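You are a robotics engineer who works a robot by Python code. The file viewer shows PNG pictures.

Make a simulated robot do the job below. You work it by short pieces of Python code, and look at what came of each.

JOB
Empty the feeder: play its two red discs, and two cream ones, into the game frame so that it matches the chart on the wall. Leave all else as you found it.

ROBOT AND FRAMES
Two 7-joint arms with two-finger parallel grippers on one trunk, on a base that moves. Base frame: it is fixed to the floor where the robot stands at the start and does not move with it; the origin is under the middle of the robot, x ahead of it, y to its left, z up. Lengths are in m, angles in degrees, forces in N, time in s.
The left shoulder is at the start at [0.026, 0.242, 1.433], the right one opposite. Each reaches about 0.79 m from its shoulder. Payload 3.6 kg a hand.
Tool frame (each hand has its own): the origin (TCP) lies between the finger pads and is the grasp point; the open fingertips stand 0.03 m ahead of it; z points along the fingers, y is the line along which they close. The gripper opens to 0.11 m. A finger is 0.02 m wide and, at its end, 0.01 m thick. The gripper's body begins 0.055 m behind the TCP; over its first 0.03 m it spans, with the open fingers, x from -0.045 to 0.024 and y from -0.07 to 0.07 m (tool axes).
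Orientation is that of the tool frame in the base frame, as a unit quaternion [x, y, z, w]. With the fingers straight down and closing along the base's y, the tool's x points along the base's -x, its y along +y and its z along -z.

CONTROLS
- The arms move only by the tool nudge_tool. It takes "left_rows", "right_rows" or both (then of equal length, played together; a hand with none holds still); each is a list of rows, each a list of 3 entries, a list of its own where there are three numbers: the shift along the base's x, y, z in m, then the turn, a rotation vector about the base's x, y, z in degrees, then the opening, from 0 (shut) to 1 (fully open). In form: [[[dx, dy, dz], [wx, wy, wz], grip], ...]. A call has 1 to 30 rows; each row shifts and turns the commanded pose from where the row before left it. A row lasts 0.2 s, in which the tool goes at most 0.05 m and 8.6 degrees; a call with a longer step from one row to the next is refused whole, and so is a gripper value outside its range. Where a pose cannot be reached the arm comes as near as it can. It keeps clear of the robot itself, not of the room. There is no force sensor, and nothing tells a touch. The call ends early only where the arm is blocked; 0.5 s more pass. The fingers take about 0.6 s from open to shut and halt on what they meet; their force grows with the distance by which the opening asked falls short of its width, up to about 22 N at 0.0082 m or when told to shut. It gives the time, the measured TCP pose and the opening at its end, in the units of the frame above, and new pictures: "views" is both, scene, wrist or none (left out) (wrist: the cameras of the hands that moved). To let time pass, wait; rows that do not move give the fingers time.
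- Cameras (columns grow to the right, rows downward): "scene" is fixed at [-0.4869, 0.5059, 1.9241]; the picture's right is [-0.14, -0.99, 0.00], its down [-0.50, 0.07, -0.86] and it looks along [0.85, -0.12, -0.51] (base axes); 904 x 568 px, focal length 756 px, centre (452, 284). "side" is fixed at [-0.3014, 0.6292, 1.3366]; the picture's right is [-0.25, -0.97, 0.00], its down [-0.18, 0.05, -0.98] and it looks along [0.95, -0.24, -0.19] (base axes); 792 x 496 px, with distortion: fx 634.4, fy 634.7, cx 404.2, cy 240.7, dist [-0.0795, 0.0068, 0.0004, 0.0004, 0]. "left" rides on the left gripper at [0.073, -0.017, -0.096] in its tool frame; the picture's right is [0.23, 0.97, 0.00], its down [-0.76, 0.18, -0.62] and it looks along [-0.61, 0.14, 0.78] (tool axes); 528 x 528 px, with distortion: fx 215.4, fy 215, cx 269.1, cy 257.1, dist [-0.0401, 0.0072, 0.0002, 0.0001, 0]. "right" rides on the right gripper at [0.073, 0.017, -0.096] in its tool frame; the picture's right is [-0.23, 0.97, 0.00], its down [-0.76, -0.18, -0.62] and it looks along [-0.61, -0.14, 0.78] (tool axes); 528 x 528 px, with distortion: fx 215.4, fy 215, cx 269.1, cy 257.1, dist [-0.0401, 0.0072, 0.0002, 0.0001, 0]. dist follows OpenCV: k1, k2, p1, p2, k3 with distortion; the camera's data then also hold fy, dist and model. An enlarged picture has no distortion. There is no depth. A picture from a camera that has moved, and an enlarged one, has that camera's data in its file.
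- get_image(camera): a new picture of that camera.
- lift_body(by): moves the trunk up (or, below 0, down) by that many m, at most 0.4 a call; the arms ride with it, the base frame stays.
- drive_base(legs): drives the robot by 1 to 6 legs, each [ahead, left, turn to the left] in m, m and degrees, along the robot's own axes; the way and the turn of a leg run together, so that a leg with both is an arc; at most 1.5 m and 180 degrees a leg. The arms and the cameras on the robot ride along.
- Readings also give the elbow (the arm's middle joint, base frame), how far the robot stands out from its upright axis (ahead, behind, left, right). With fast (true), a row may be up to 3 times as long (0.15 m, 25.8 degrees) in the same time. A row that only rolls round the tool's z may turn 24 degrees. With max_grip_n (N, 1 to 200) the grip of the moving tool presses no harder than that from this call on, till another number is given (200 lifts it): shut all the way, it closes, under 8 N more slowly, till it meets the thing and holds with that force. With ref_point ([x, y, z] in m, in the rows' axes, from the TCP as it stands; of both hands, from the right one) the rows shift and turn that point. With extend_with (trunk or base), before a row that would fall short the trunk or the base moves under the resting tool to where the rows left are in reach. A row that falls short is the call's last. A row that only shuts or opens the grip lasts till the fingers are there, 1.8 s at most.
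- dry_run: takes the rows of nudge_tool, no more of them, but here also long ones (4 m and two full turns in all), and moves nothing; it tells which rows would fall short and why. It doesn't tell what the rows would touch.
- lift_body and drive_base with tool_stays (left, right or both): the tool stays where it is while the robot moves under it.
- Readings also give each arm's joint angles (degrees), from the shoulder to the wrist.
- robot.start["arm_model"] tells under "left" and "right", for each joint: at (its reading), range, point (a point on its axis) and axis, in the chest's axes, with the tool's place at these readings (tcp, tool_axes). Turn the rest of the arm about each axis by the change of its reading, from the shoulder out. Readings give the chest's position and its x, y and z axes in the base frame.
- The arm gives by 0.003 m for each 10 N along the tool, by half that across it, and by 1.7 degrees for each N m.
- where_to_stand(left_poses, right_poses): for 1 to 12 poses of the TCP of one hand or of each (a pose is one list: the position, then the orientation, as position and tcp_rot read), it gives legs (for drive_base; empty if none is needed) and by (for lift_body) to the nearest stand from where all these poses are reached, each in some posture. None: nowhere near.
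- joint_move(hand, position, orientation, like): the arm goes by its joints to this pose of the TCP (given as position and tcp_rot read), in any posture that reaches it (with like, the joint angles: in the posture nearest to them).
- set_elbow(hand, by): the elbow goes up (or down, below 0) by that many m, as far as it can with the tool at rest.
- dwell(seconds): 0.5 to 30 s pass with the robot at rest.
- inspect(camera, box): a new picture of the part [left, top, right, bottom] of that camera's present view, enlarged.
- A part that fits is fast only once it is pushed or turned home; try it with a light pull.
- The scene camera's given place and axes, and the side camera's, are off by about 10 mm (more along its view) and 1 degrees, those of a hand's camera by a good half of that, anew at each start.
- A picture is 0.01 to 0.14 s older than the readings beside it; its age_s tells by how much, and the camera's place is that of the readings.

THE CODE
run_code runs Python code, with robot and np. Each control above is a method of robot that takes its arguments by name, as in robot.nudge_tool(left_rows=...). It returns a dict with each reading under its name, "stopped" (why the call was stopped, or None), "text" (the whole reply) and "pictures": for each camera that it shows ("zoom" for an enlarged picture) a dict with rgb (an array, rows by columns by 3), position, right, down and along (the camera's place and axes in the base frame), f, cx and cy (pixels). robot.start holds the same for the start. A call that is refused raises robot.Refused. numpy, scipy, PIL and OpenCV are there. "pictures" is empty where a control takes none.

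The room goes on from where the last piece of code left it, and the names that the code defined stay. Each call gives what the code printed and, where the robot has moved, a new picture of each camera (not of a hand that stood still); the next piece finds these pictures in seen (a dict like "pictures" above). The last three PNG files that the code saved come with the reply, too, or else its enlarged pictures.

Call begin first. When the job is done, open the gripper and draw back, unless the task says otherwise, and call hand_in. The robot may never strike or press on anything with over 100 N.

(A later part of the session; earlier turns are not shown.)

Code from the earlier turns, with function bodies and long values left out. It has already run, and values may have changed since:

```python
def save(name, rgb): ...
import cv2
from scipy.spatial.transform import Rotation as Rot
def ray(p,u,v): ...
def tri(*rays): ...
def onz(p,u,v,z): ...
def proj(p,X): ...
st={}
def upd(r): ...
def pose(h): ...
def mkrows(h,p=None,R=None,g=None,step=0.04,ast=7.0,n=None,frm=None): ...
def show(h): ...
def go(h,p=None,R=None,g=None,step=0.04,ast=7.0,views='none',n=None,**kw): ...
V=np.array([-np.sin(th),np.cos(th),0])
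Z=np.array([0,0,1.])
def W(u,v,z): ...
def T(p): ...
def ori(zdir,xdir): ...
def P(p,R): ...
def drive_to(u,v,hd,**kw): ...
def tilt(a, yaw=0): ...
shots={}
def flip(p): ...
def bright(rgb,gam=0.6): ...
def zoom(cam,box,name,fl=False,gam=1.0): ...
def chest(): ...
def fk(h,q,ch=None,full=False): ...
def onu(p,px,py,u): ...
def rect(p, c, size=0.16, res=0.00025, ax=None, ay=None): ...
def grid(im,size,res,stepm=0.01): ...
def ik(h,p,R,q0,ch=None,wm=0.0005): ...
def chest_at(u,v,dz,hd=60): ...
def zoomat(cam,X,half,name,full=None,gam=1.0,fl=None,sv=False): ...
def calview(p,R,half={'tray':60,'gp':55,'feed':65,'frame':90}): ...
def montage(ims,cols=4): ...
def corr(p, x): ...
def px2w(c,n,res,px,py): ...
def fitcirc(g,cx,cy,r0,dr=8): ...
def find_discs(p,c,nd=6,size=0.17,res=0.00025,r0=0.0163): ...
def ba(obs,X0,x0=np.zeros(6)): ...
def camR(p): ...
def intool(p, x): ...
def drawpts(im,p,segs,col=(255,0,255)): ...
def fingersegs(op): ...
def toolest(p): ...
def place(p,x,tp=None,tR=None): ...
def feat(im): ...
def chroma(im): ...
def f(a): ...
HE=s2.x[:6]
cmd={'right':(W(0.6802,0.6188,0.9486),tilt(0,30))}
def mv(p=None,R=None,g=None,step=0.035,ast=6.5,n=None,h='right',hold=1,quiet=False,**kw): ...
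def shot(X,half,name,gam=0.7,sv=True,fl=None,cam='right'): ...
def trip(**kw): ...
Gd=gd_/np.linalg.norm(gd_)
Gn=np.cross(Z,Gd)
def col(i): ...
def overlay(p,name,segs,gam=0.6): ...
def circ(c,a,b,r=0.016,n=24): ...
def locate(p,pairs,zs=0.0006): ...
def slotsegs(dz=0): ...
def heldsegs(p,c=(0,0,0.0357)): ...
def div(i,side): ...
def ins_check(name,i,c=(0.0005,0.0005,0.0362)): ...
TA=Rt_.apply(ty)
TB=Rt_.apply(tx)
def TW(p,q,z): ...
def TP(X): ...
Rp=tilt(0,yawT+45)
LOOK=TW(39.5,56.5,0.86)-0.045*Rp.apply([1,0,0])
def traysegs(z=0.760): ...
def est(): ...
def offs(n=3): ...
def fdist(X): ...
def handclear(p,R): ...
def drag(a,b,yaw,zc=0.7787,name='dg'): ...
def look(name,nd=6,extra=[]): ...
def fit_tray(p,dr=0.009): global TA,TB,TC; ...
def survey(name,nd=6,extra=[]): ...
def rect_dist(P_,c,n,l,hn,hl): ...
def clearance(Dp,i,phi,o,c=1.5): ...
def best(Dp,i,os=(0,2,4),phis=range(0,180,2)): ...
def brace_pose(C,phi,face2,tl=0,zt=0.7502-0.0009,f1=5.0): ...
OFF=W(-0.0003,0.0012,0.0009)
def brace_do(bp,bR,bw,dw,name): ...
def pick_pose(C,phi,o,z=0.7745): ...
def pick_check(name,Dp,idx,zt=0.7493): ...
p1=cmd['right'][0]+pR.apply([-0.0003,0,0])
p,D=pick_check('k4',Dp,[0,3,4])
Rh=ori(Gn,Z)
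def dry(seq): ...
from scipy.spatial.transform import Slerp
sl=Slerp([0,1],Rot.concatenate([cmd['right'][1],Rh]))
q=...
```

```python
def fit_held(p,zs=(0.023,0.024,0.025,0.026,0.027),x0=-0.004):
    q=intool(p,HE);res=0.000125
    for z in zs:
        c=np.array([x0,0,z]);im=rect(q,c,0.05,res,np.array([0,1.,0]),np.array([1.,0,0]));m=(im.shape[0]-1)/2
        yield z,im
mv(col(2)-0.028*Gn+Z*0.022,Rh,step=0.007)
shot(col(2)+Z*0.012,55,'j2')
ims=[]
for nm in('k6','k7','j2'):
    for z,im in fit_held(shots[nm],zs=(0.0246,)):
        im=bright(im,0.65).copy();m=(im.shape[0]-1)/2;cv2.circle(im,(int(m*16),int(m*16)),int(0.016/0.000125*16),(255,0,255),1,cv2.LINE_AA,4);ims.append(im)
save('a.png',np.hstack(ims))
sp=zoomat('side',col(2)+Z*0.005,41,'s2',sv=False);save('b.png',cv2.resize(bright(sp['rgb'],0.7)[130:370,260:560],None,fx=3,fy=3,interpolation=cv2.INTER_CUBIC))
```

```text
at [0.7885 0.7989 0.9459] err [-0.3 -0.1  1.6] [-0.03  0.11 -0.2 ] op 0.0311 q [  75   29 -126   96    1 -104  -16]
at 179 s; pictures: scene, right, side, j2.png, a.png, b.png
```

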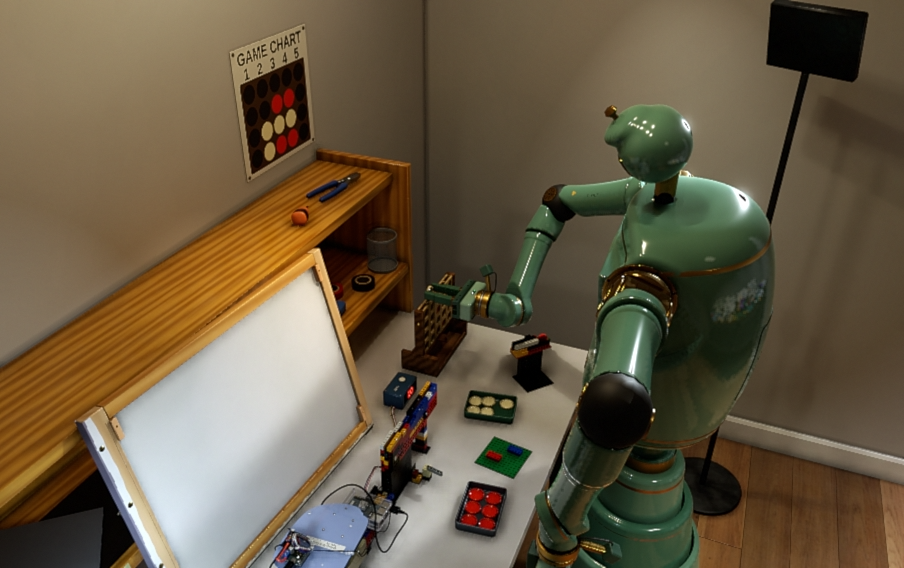

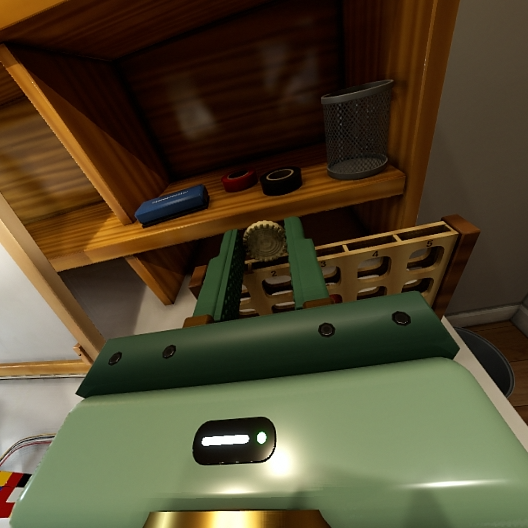

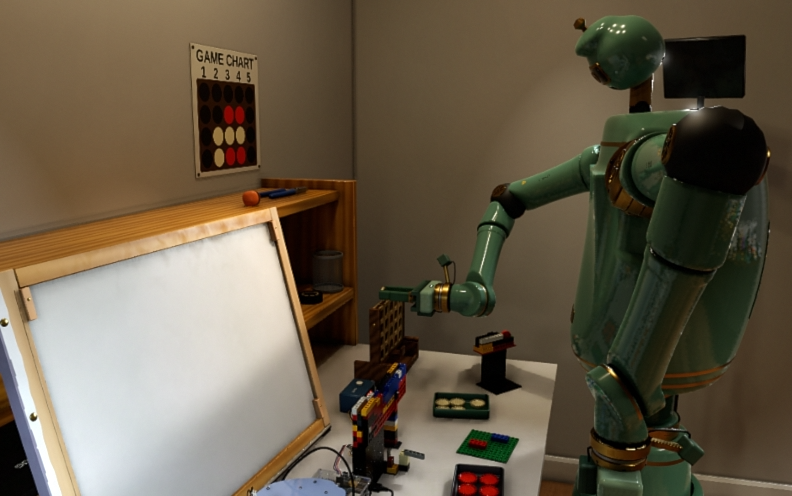

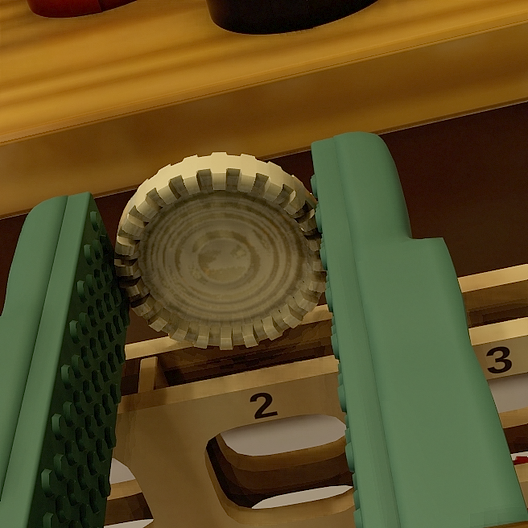

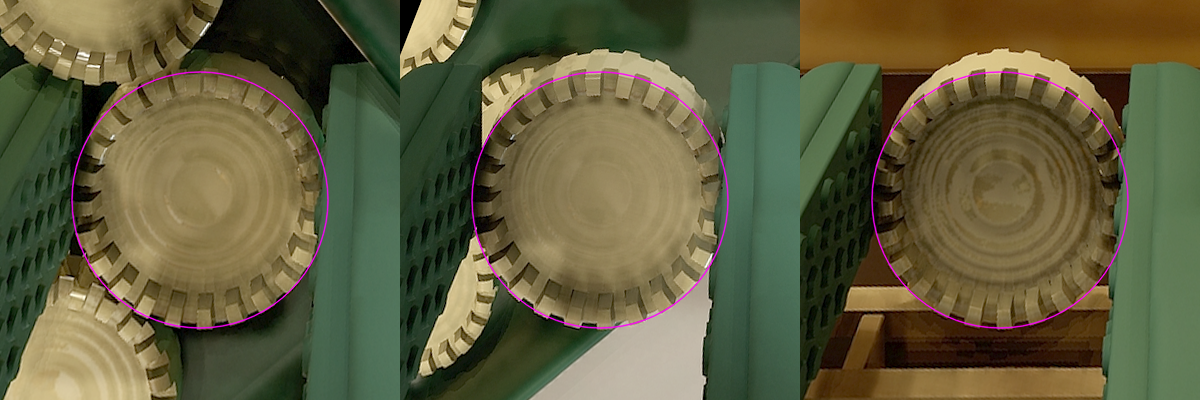

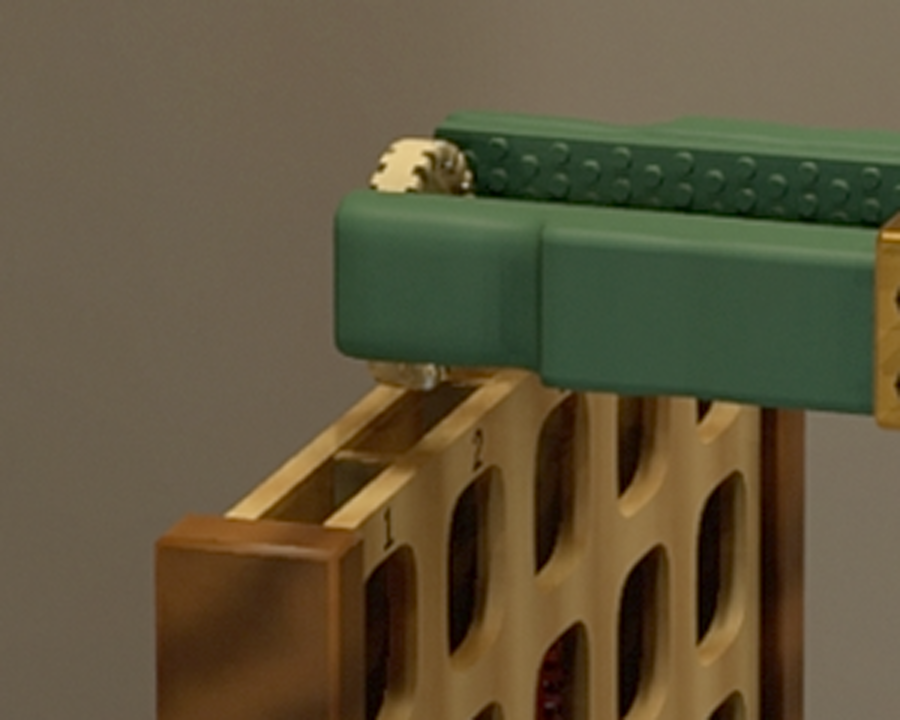

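```python
pw=shot(col(4),62,'j3',sv=False);p=shots['j2']
def frame_rect(p,name=None):
    c=col(3);res=0.000167;im=bright(rect(p,c,0.2,res,Gd,Gn),0.75).copy();m=(im.shape[0]-1)/2
    for a,b in slotsegs():
        cv2.line(im,*[(int(round(((X-c)@Gd/res+m)*16)),int(round((-(X-c)@Gn/res+m)*16))) for X in(a,b)],(255,0,255),1,cv2.LINE_AA,4)
    return im[520:680]
save('a.png',np.vstack([frame_rect(p),frame_rect(pw)]))
save('b.png',bright(pw['rgb'],0.7))
HC=np.array([-0.004,0,0.0272])
e=p['tp']+p['tR'].apply(HC)-col(2);print('by reading: disc-slot',e@Gd*1000,e@Gn*1000,e[2]*1000)
```

```text
by reading: disc-slot -0.34917974009873043 -0.39565041052813016 19.587629158056895
at 179 s; pictures: a.png, b.png
```

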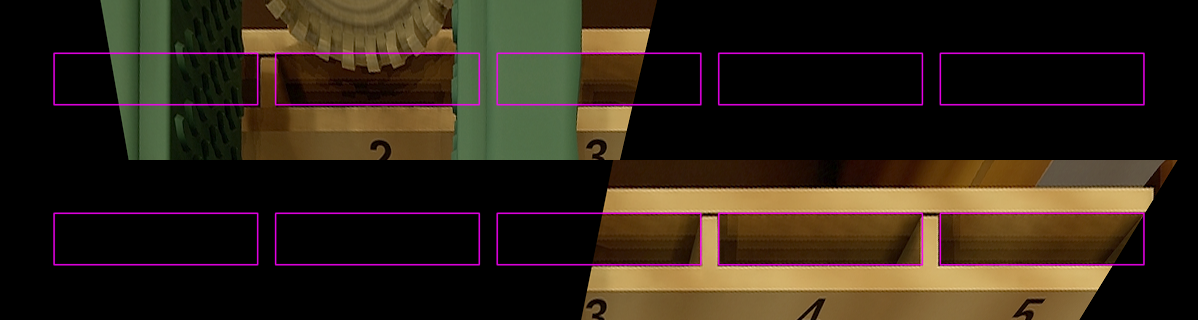

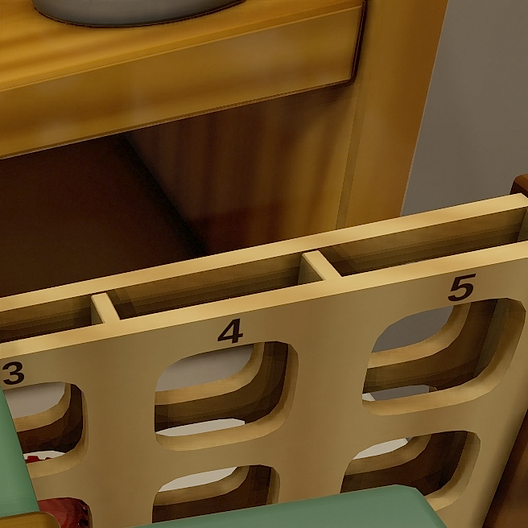

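```python
def side_overlay(sp,disc_c,sh,name,box=(260,130,560,370)):
    l,t,r,b=box;im=cv2.resize(bright(sp['rgb'],0.7)[t:b,l:r],None,fx=3,fy=3,interpolation=cv2.INTER_CUBIC)
    segs=slotsegs()+circ(disc_c+0.0026*Gn,Gd,Z)+circ(disc_c-0.0026*Gn,Gd,Z)
    for a,b_ in segs:
        uv=(proj(sp,np.array([a,b_]))+sh-[l,t])*3+1;cv2.polylines(im,[np.round(uv*16).astype(np.int32)],False,(255,0,255),1,cv2.LINE_AA,4)
    save(name,im)
ob=np.array([[337,456],[393,459]]);ob=(ob-1)/3+[260,130];pr=proj(sp,np.array([div(1,1),div(1,-1)]));print(ob-pr);ssh=(ob-pr).mean(0)
side_overlay(sp,p['tp']+p['tR'].apply(HC),ssh,'a.png')
```

```text
[[-4.0083 10.1888]
 [-6.7296  9.375 ]]
at 179 s; pictures: a.png
```

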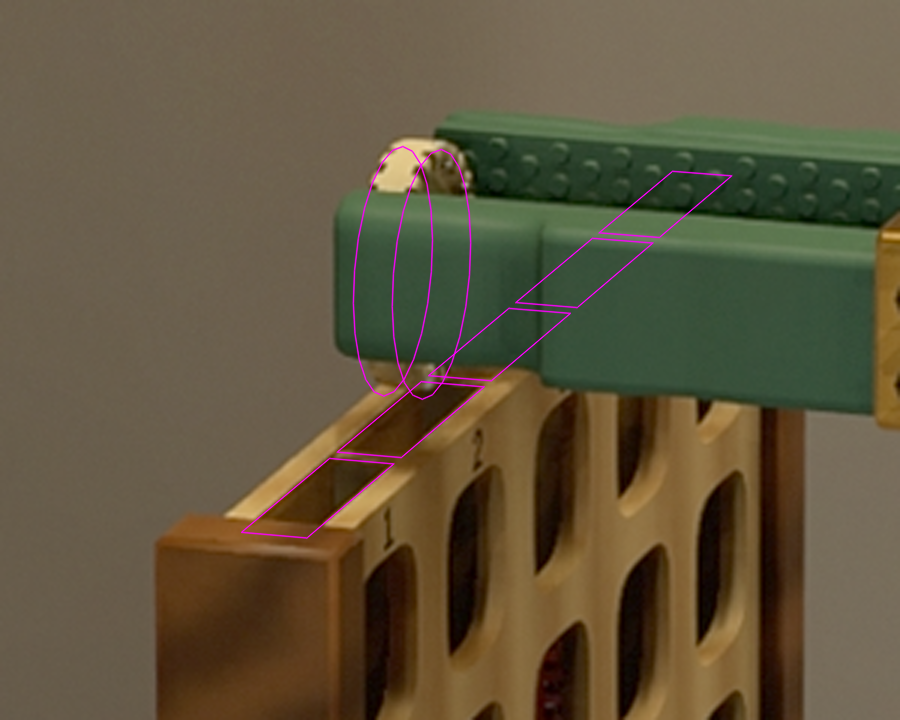

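```python
p2=cmd['right'][0]+0.0002*Gn+0.0003*Gd
def held_check(name,i,x0=-0.004,z=0.0246):
    p=shot(col(i)+Z*0.008,48,name,sv=False)
    for _,im in fit_held(p,zs=(z,),x0=x0):
        im=bright(im,0.65).copy();m=(im.shape[0]-1)/2;cv2.circle(im,(int(m*16),int(m*16)),int(0.016/0.000125*16),(255,0,255),1,cv2.LINE_AA,4)
    save(name+'.png',np.hstack([bright(p['rgb'],0.7),cv2.resize(im,(528,528))]))
    e=p['tp']+p['tR'].apply([x0,0,z+0.0026])-col(i);print('by reading: disc-slot',np.round([e@Gd*1000,e@Gn*1000,e[2]*1000],2));return p
def side_crop(i,name):
    sp=zoomat('side',col(i)+Z*0.005,41,'s2',sv=False);save(name,cv2.resize(bright(sp['rgb'],0.7)[130:370,260:560],None,fx=3,fy=3,interpolation=cv2.INTER_CUBIC));return sp
mv(p2-Z*0.003,step=0.001)
held_check('j4',2)
mv(p2-Z*0.007,step=0.001)
held_check('j5',2);side_crop(2,'b.png')
```

```text
at [0.7888 0.7991 0.9429] err [-0.3  2.2  2.3] [-0.03  0.11 -0.2 ] op 0.0311 q [  75   28 -126   95    1 -104  -16]
by reading: disc-slot [-0.46  0.61 16.5 ]
at [0.7888 0.7991 0.9389] err [-1.   1.4  1.7] [-0.03  0.11 -0.06] op 0.0311 q [  74   28 -126   94    0 -104  -16]
by reading: disc-slot [-1.24  0.51 11.96]
at 182 s; pictures: scene, right, side, j4.png, j5.png, b.png
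```

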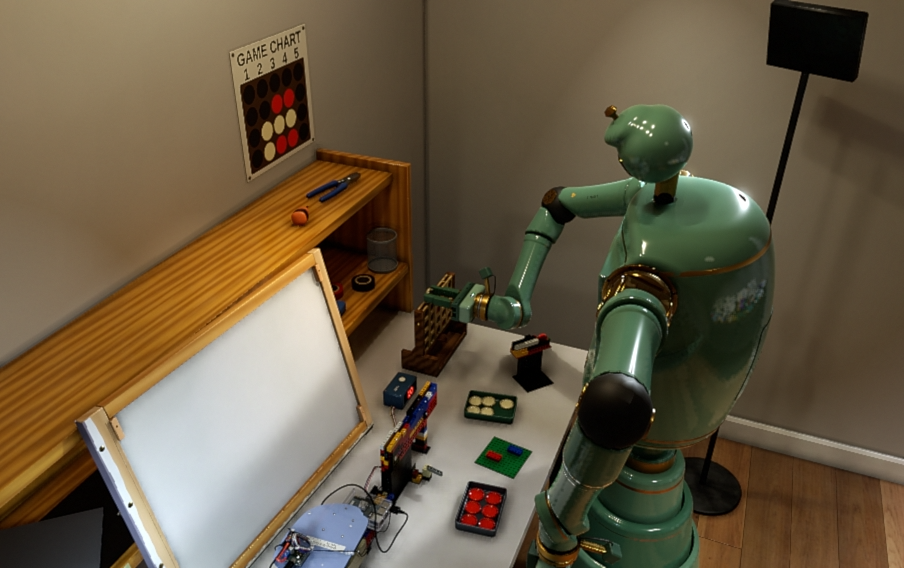

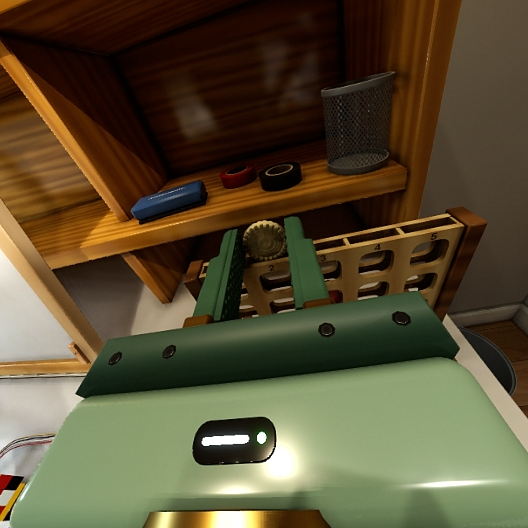

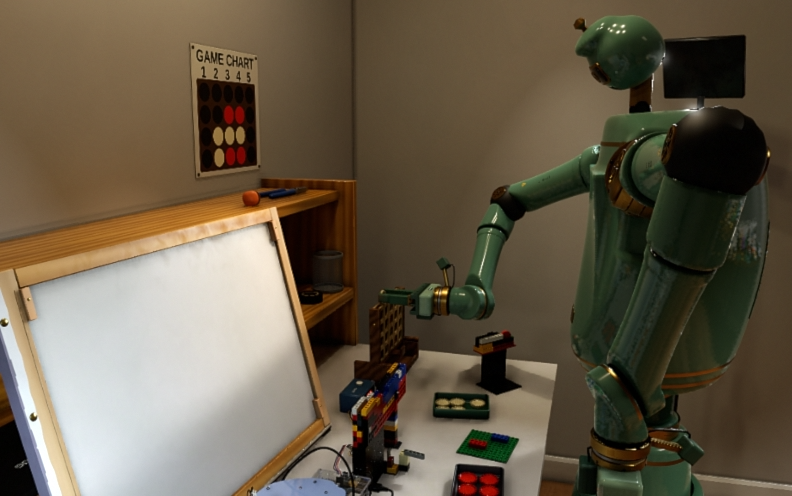

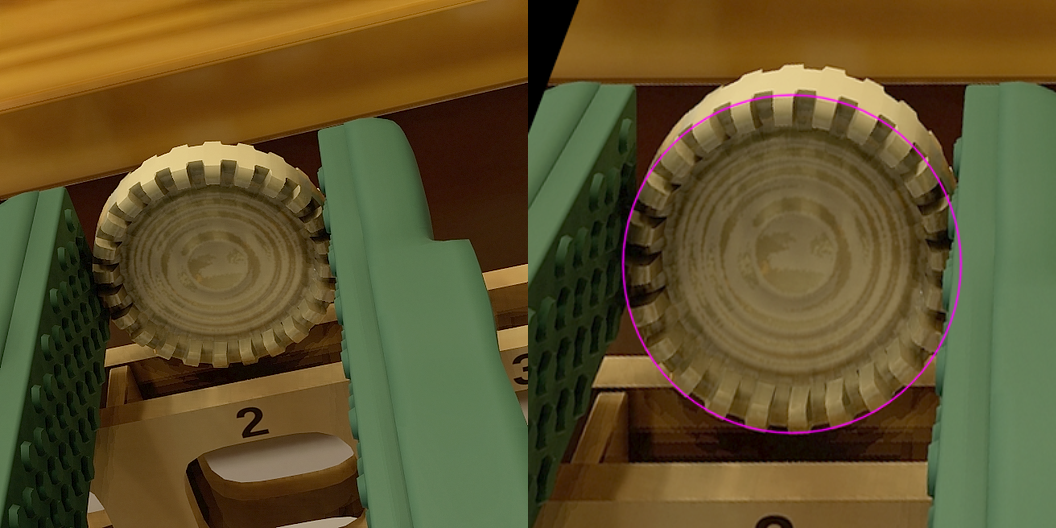

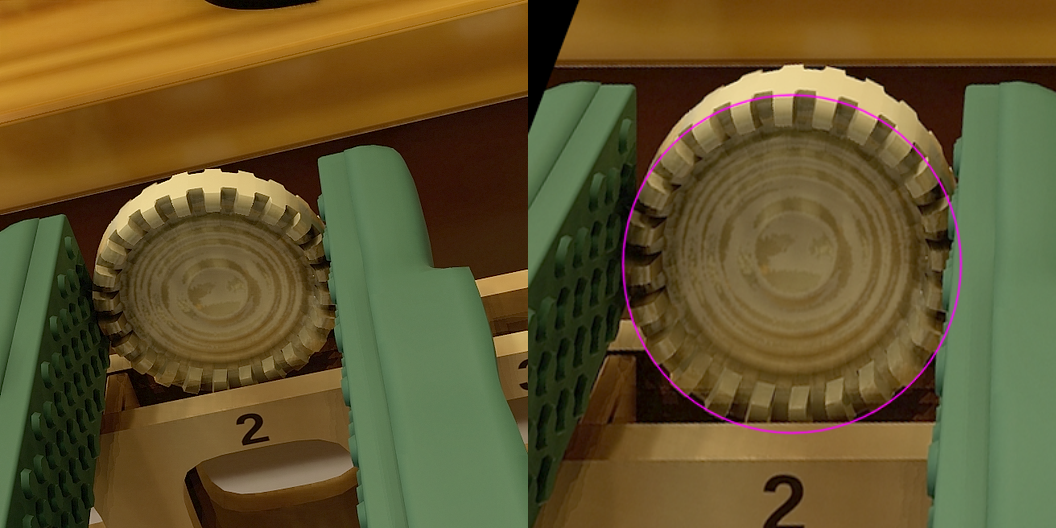

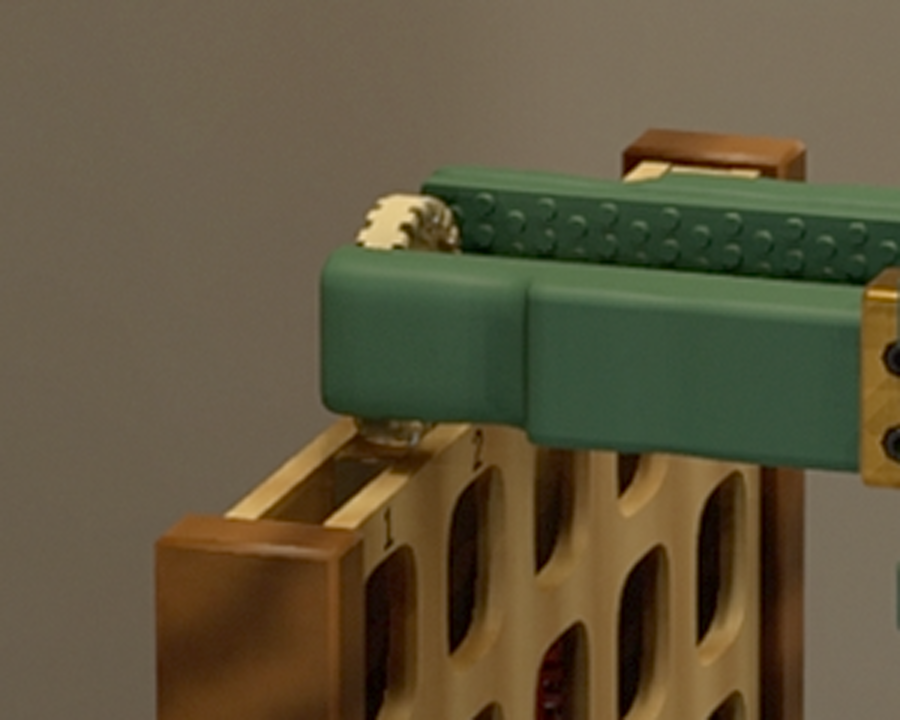

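```python
p3=p2+0.0006*Gd-0.0003*Gn
mv(p3-Z*0.0113,step=0.001)
held_check('j6',2);side_crop(2,'b.png')
```

```text
at [0.7894 0.7988 0.9346] err [-1.2  2.4  1.5] [0.   0.   0.05] op 0.0311 q [  74   28 -126   93    0 -104  -15]
by reading: disc-slot [0.01 1.21 7.02]
at 183 s; pictures: scene, right, side, j6.png, b.png
```

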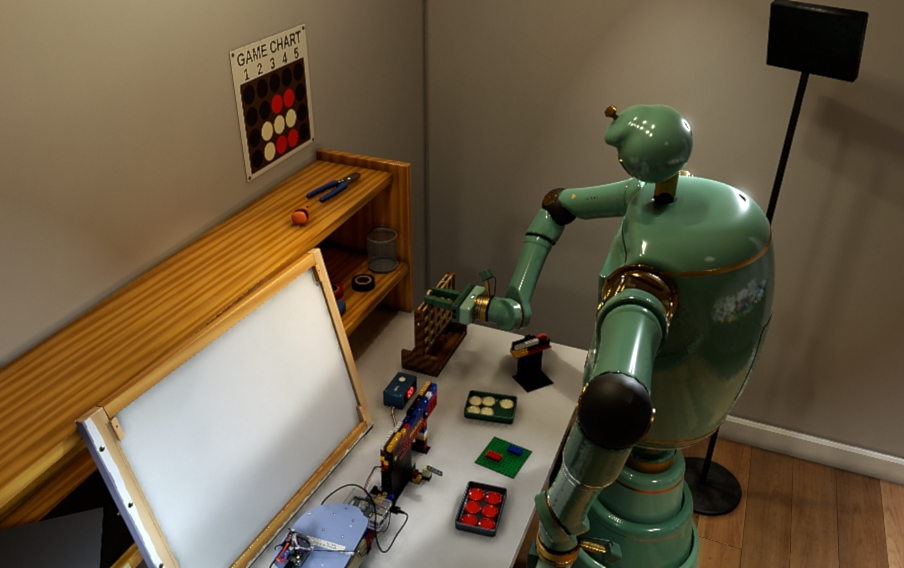

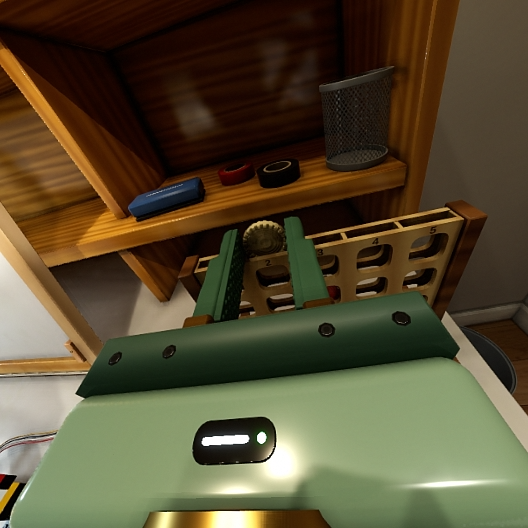

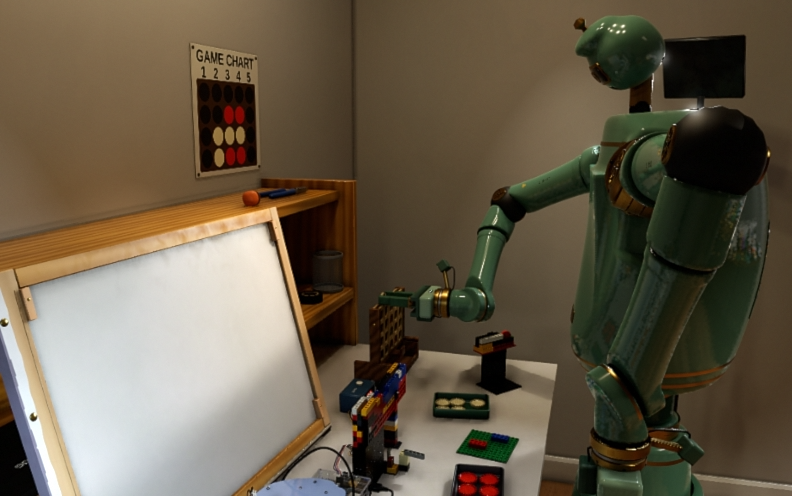

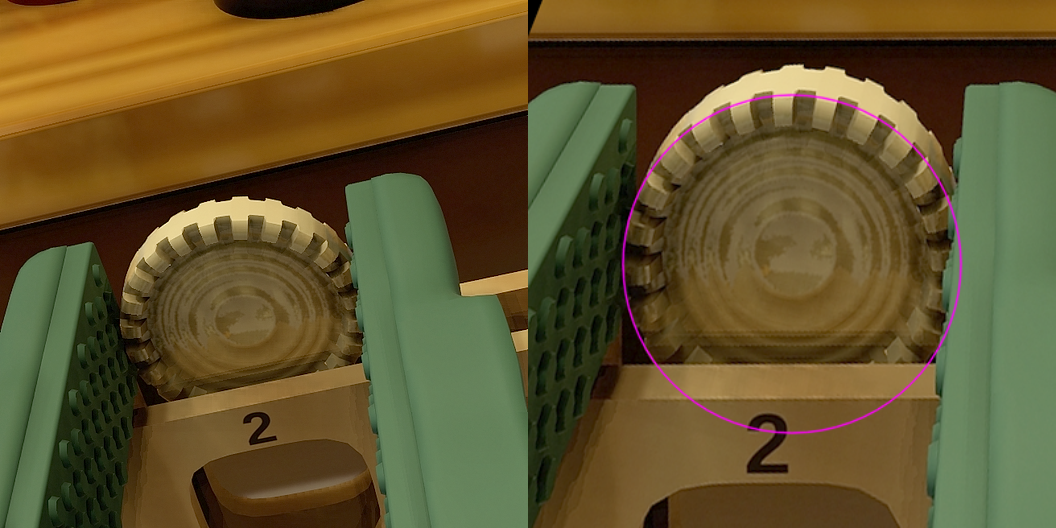

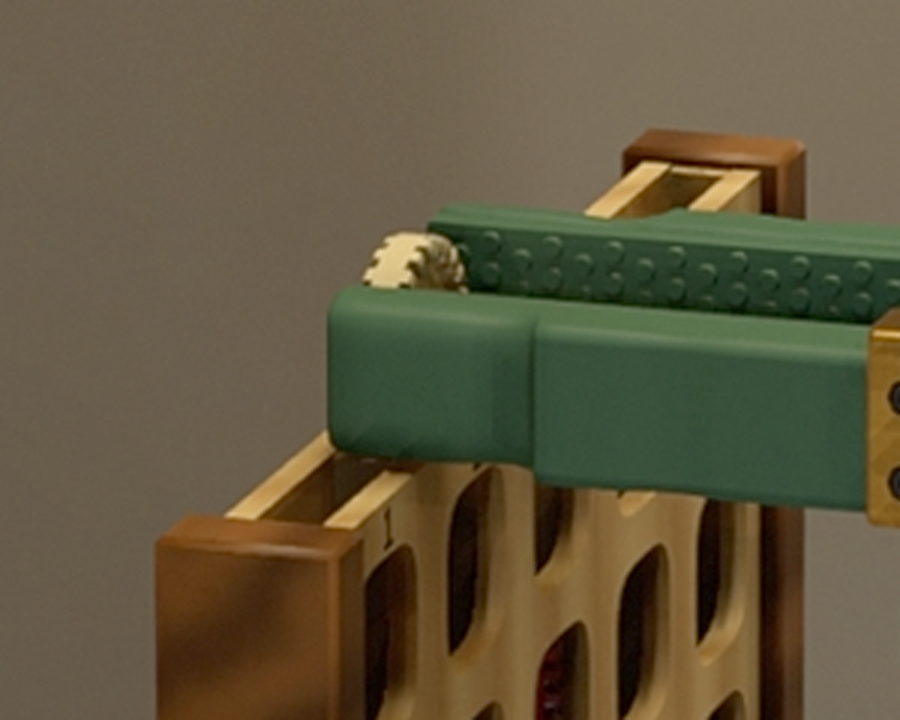

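```python
mv(g=0.042/0.11,hold=3)
shot(col(2)+Z*0.0,60,'j7')
mv(cmd['right'][0]+Z*0.03,step=0.01)
zoomat('side',col(3)-Z*0.06,60,'s1',gam=0.6,sv=True)
```

```text
at [0.7894 0.7988 0.9346] err [-1.4  2.7  1.1] [ 0.    0.   -0.31] op 0.0421 q [  74   28 -126   93    0 -103  -15]
at [0.7894 0.7988 0.9646] err [-0.5  0.2  0.5] [-0.14  0.08  0.05] op 0.0421 q [  78   30 -126   99    2 -105  -17]
at 186 s; pictures: scene, right, side, j7.png, s1.png
```

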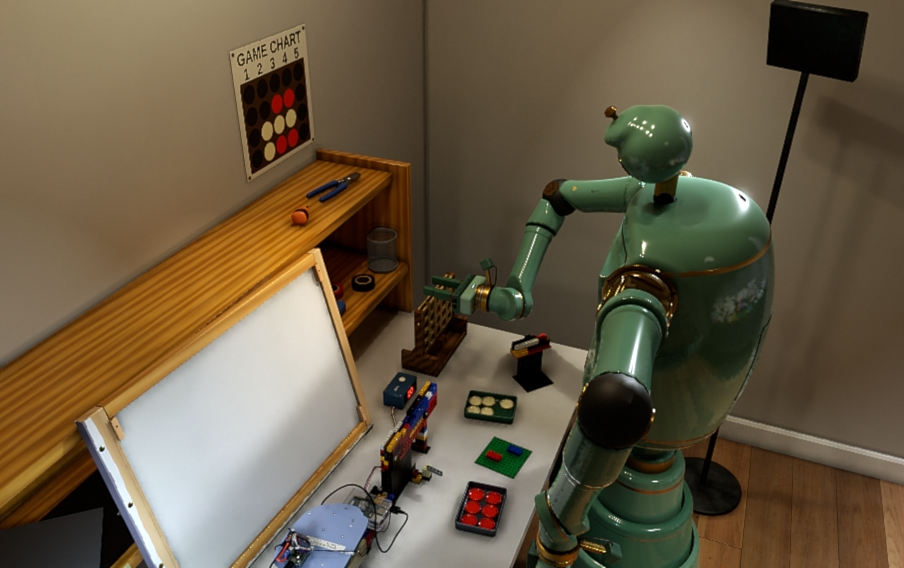

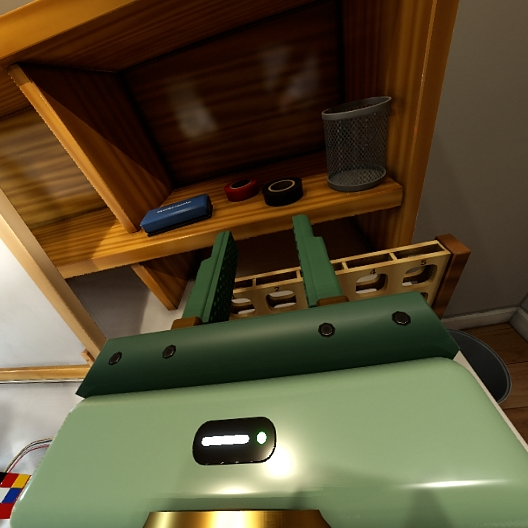

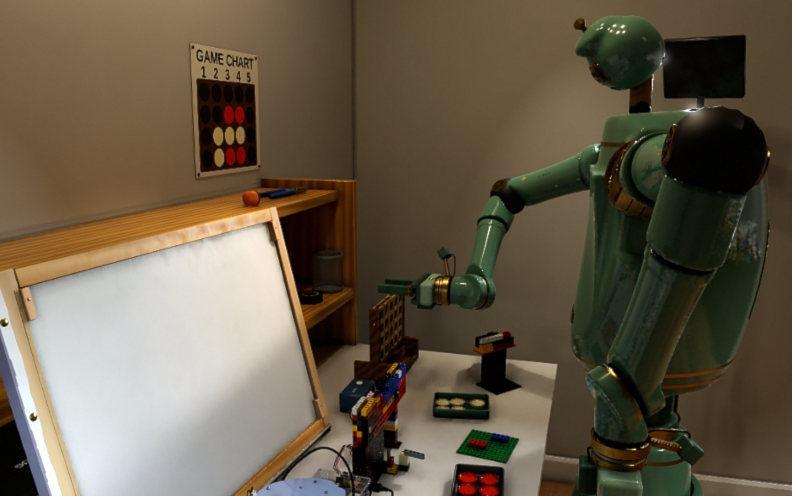

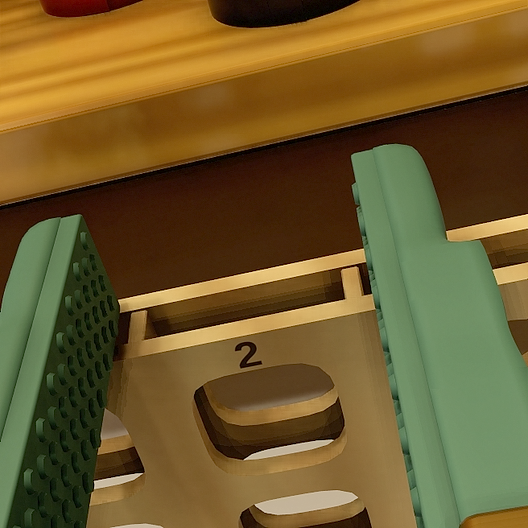

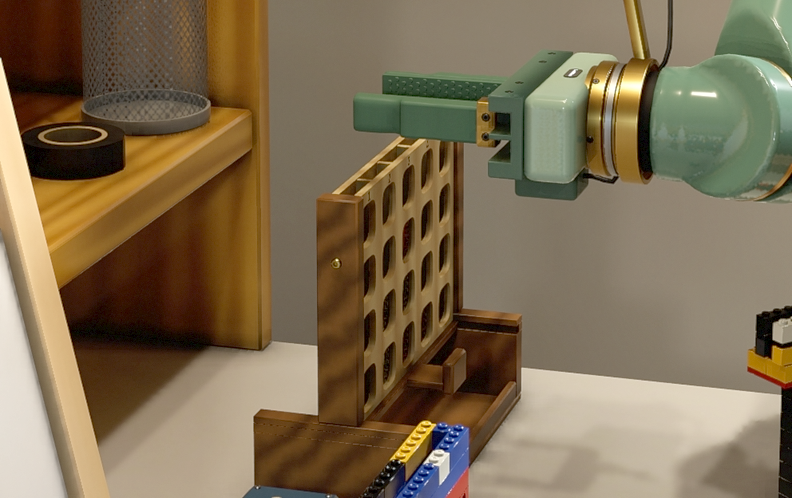

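```python
mv(W(0.79,0.75,1.03),Rh,step=0.025)
mv(W(0.76,0.68,1.03),tilt(0,90),g=0.3,ast=5)
mv(W(0.66,0.63,0.94),Rp)
mv(LOOK+Z*0.0-0.006*V,Rp,g=0.0,hold=3)
print(T(st['right_elbow']))
ds=survey('t5',nd=5);Dp=np.array([TP(d[0]) for d in ds])
for i in range(5): print(i);best(Dp,i,os=(0,2,4))
```

```text
at [0.79 0.75 1.03] err [0.4 1.2 0.8] [-0.07  0.04 -0.13] op 0.0421 q [  81   38 -123  118    7 -114  -23]
at [0.76 0.68 1.03] err [-2.1  1.9  1.1] [-0.16 -0.28 -0.13] op 0.0328 q [  74   34  -71  108  120 -127   26]
at [0.66 0.63 0.94] err [ 1.3  3.  -0.9] [-0.36 -0.56 -0.17] op 0.0328 q [  66   20  -81  105  103 -117   64]
at [0.6173 0.6372 0.86  ] err [ 0.3  1.4 -0.6] [-0.23 -0.22 -0.32] op 0.001 q [  57   10  -81   88   87 -109   53]
[0.8904 0.5441 1.071 ]
tray shift from start [-2.  -7.2  0. ] turn -2.48 scale 1.0031 res 0.09
[22.6 62.8] 16.1 0.06
[21.1 95. ] 16.0 0.12
[61.8 21.4] 16.0 0.07
[62.5 64.8] 16.1 0.07
[56.7 96.5] 16.0 0.14
tp-cmd [-0.6  1.5 -0.8]
0
o 0 clear -3.3 phi 48
o 2 clear -1.8 phi 48
o 4 clear -0.8 phi 50
1
o 0 clear -6.8 phi 142
o 2 clear -6.2 phi 40
o 4 clear -6.3 phi 44
2
o 0 clear -6.1 phi 90
o 2 clear -6.1 phi 90
o 4 clear -6.1 phi 90
3
o 0 clear -5.9 phi 60
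o 2 clear -5.9 phi 66
o 4 clear -6.0 phi 70
4
o 0 clear -6.6 phi 150
o 2 clear -6.8 phi 38
o 4 clear -7.2 phi 44
at 196 s; pictures: scene, right, side, t5.png
```

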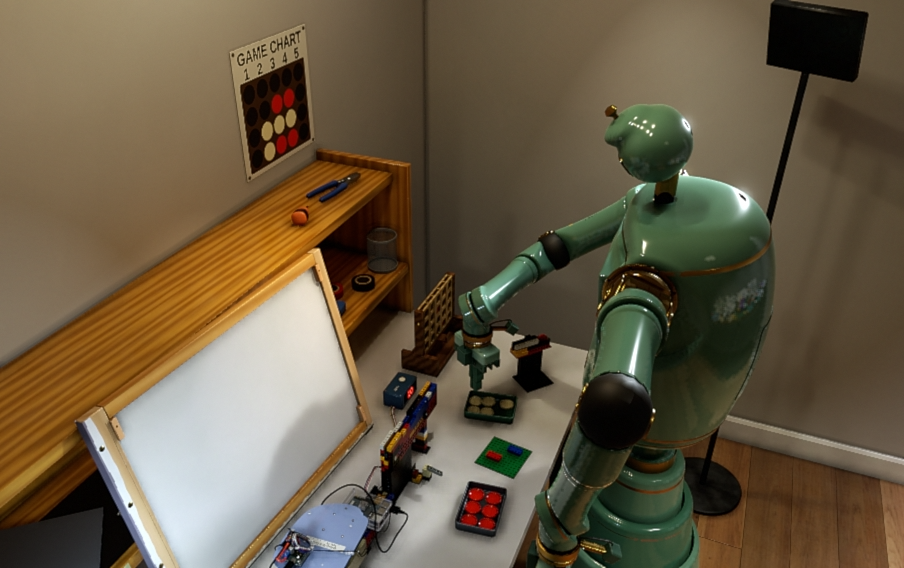

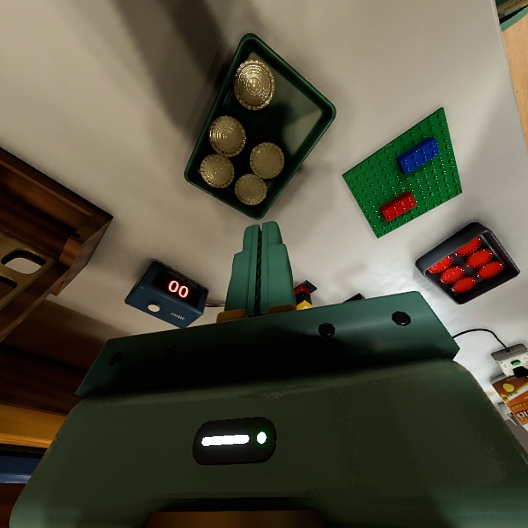

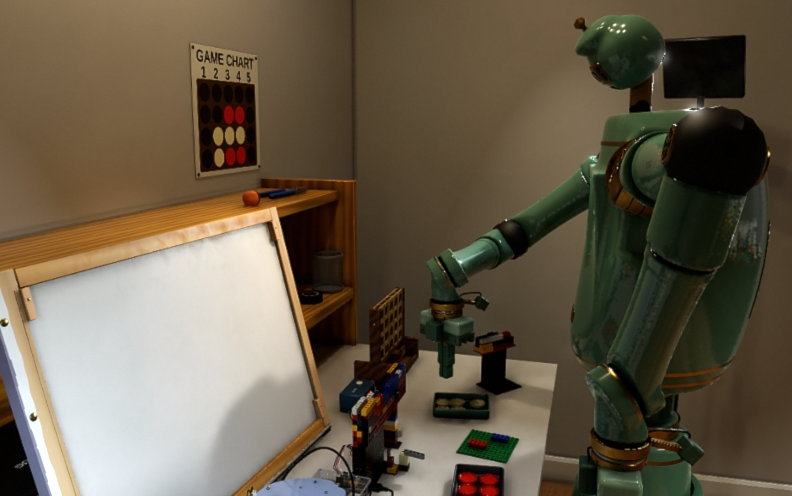

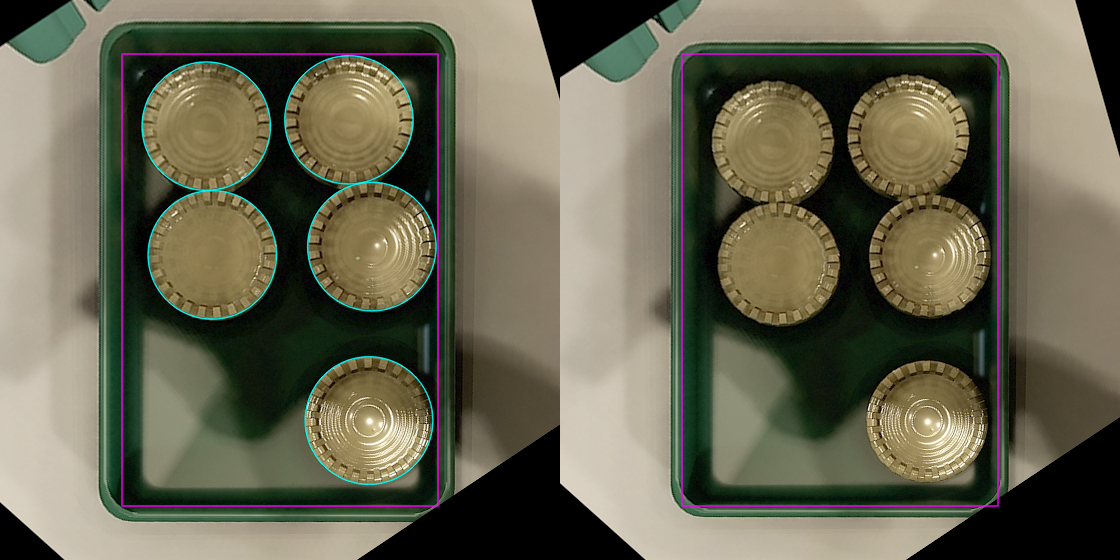

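```python
for qq in(50,46,42):
    D2=Dp.copy();D2[0]=(22.6,qq);print(qq);best(D2,0,os=(4,),phis=range(40,100,2))
bp,bR,bw=brace_pose(Dp[0],90,-(Dp[0][1]+2.5+2.5),-8,f1=-5);bw=abs(bw);print(T(bp),bw,handclear(bp,bR))
mv(np.r_[bp[:2],0.86]-OFF,bR,bw/0.11,hold=2,max_grip_n=12)
mv(bp+Z*0.02-OFF,bR,step=0.015)
q=shot(TW(22,35,0.755),100,'b1',sv=False);overlay(q,'a.png',traysegs()+circ(TW(*Dp[0],0.7493),TA,TB)+[(q['tp']+q['tR'].apply(a)-Z*0.02,q['tp']+q['tR'].apply(b)-Z*0.02) for a,b in fingersegs(q['op'])])
```

```text
50
o 4 clear 1.9 phi 70
46
o 4 clear 5.5 phi 92
42
o 4 clear 9.2 phi 90
[0.6376 0.5785 0.7804] 0.06277352737054562 0.03448898324501331
at [0.6379 0.5773 0.8591] err [ 1.7  1.4 -0.4] [ 0.03 -0.03 -0.01] op 0.0633 q [  58   13  -91  101   92 -119   29]
at [0.6379 0.5773 0.7995] err [-0.8  0.9  4. ] [-0.18 -0.1  -0.14] op 0.0633 q [  51   11  -90   91   80 -111   20]
at 199 s; pictures: scene, right, side, a.png
```

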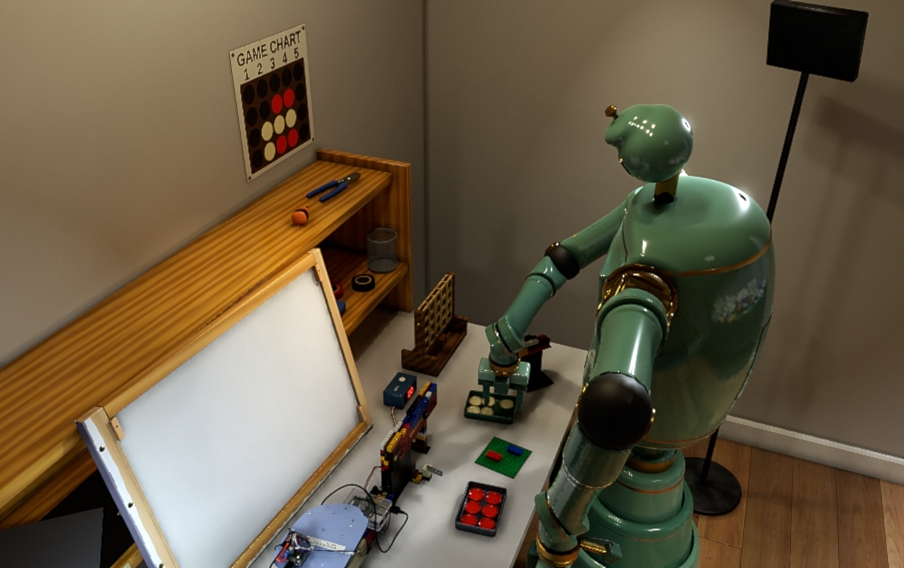

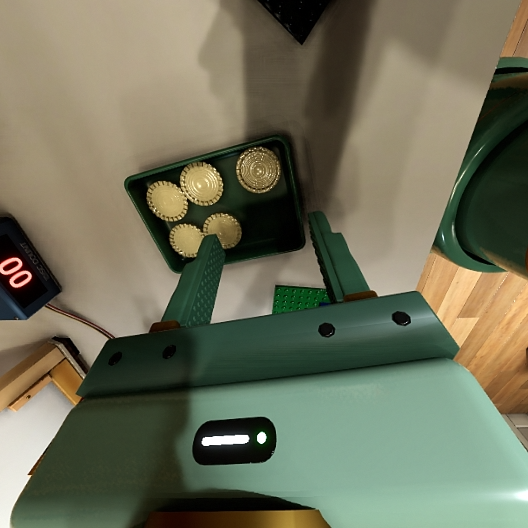

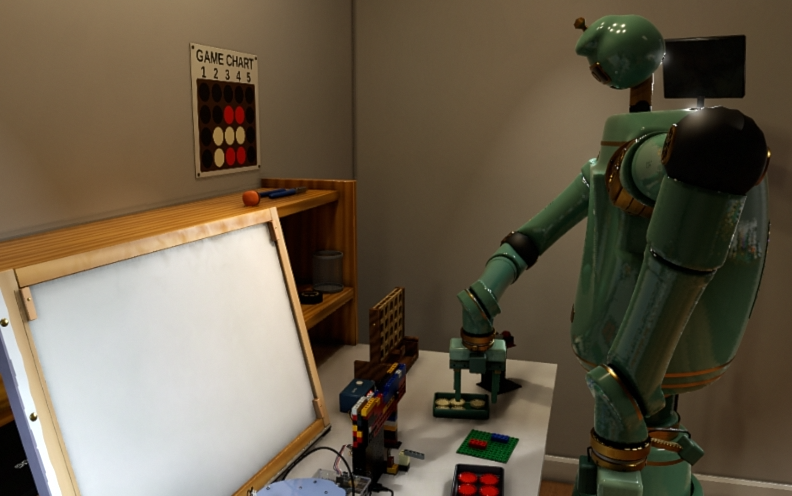

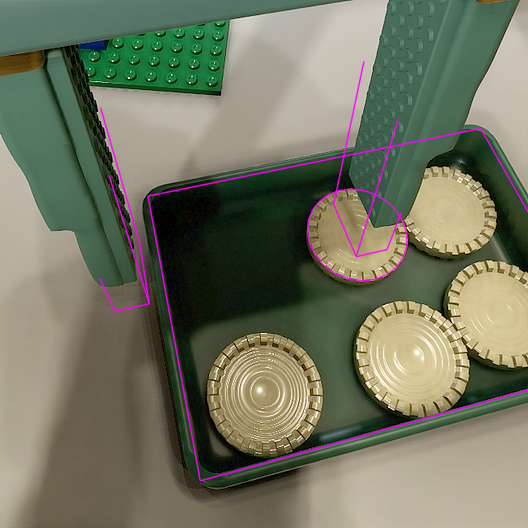

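```python
OFF=W(-0.0003,0.0012,0.0012)
brace_do(bp,bR,bw,0.021,'b2')
mv(np.r_[cmd['right'][0][:2],0.86],g=0.035/0.11,quiet=True,max_grip_n=12);mv(LOOK,Rp,quiet=True)
ds=survey('t6',nd=5);Dp=np.array([TP(d[0]) for d in ds]);best(Dp,0,os=(3,4,5),phis=range(40,100,2))
```

```text
at [0.6379 0.5773 0.7832] err [ 0.1  2.2 -0.3] [-0.08 -0.07 -0.02] op 0.0633 q [  50   10  -91   88   77 -107   17]
at [0.6379 0.5773 0.7792] err [1.1 0.9 2.4] [ 0.08 -0.13 -0.12] op 0.0634 q [  49   10  -91   88   76 -107   17]
at [0.6379 0.5773 0.7792] err [1.4 0.4 2.2] [ 0.18 -0.09 -0.11] op 0.0438 q [  49   10  -91   88   76 -107   17]
tray shift from start [-3.2  0.2  0. ] turn -2.69 scale 1.0063 res 0.07
[22.7 46.7] 16.1 0.07
[21.2 93.6] 16.1 0.11
[62.  19.6] 16.0 0.07
[62.6 62.9] 16.1 0.07
[56.8 94.8] 16.1 0.13
tp-cmd [0.8 1.4 0.9]
o 3 clear 3.4 phi 92
o 4 clear 3.4 phi 92
o 5 clear 3.4 phi 92
at 210 s; pictures: scene, right, side, b2.png, t6.png
```

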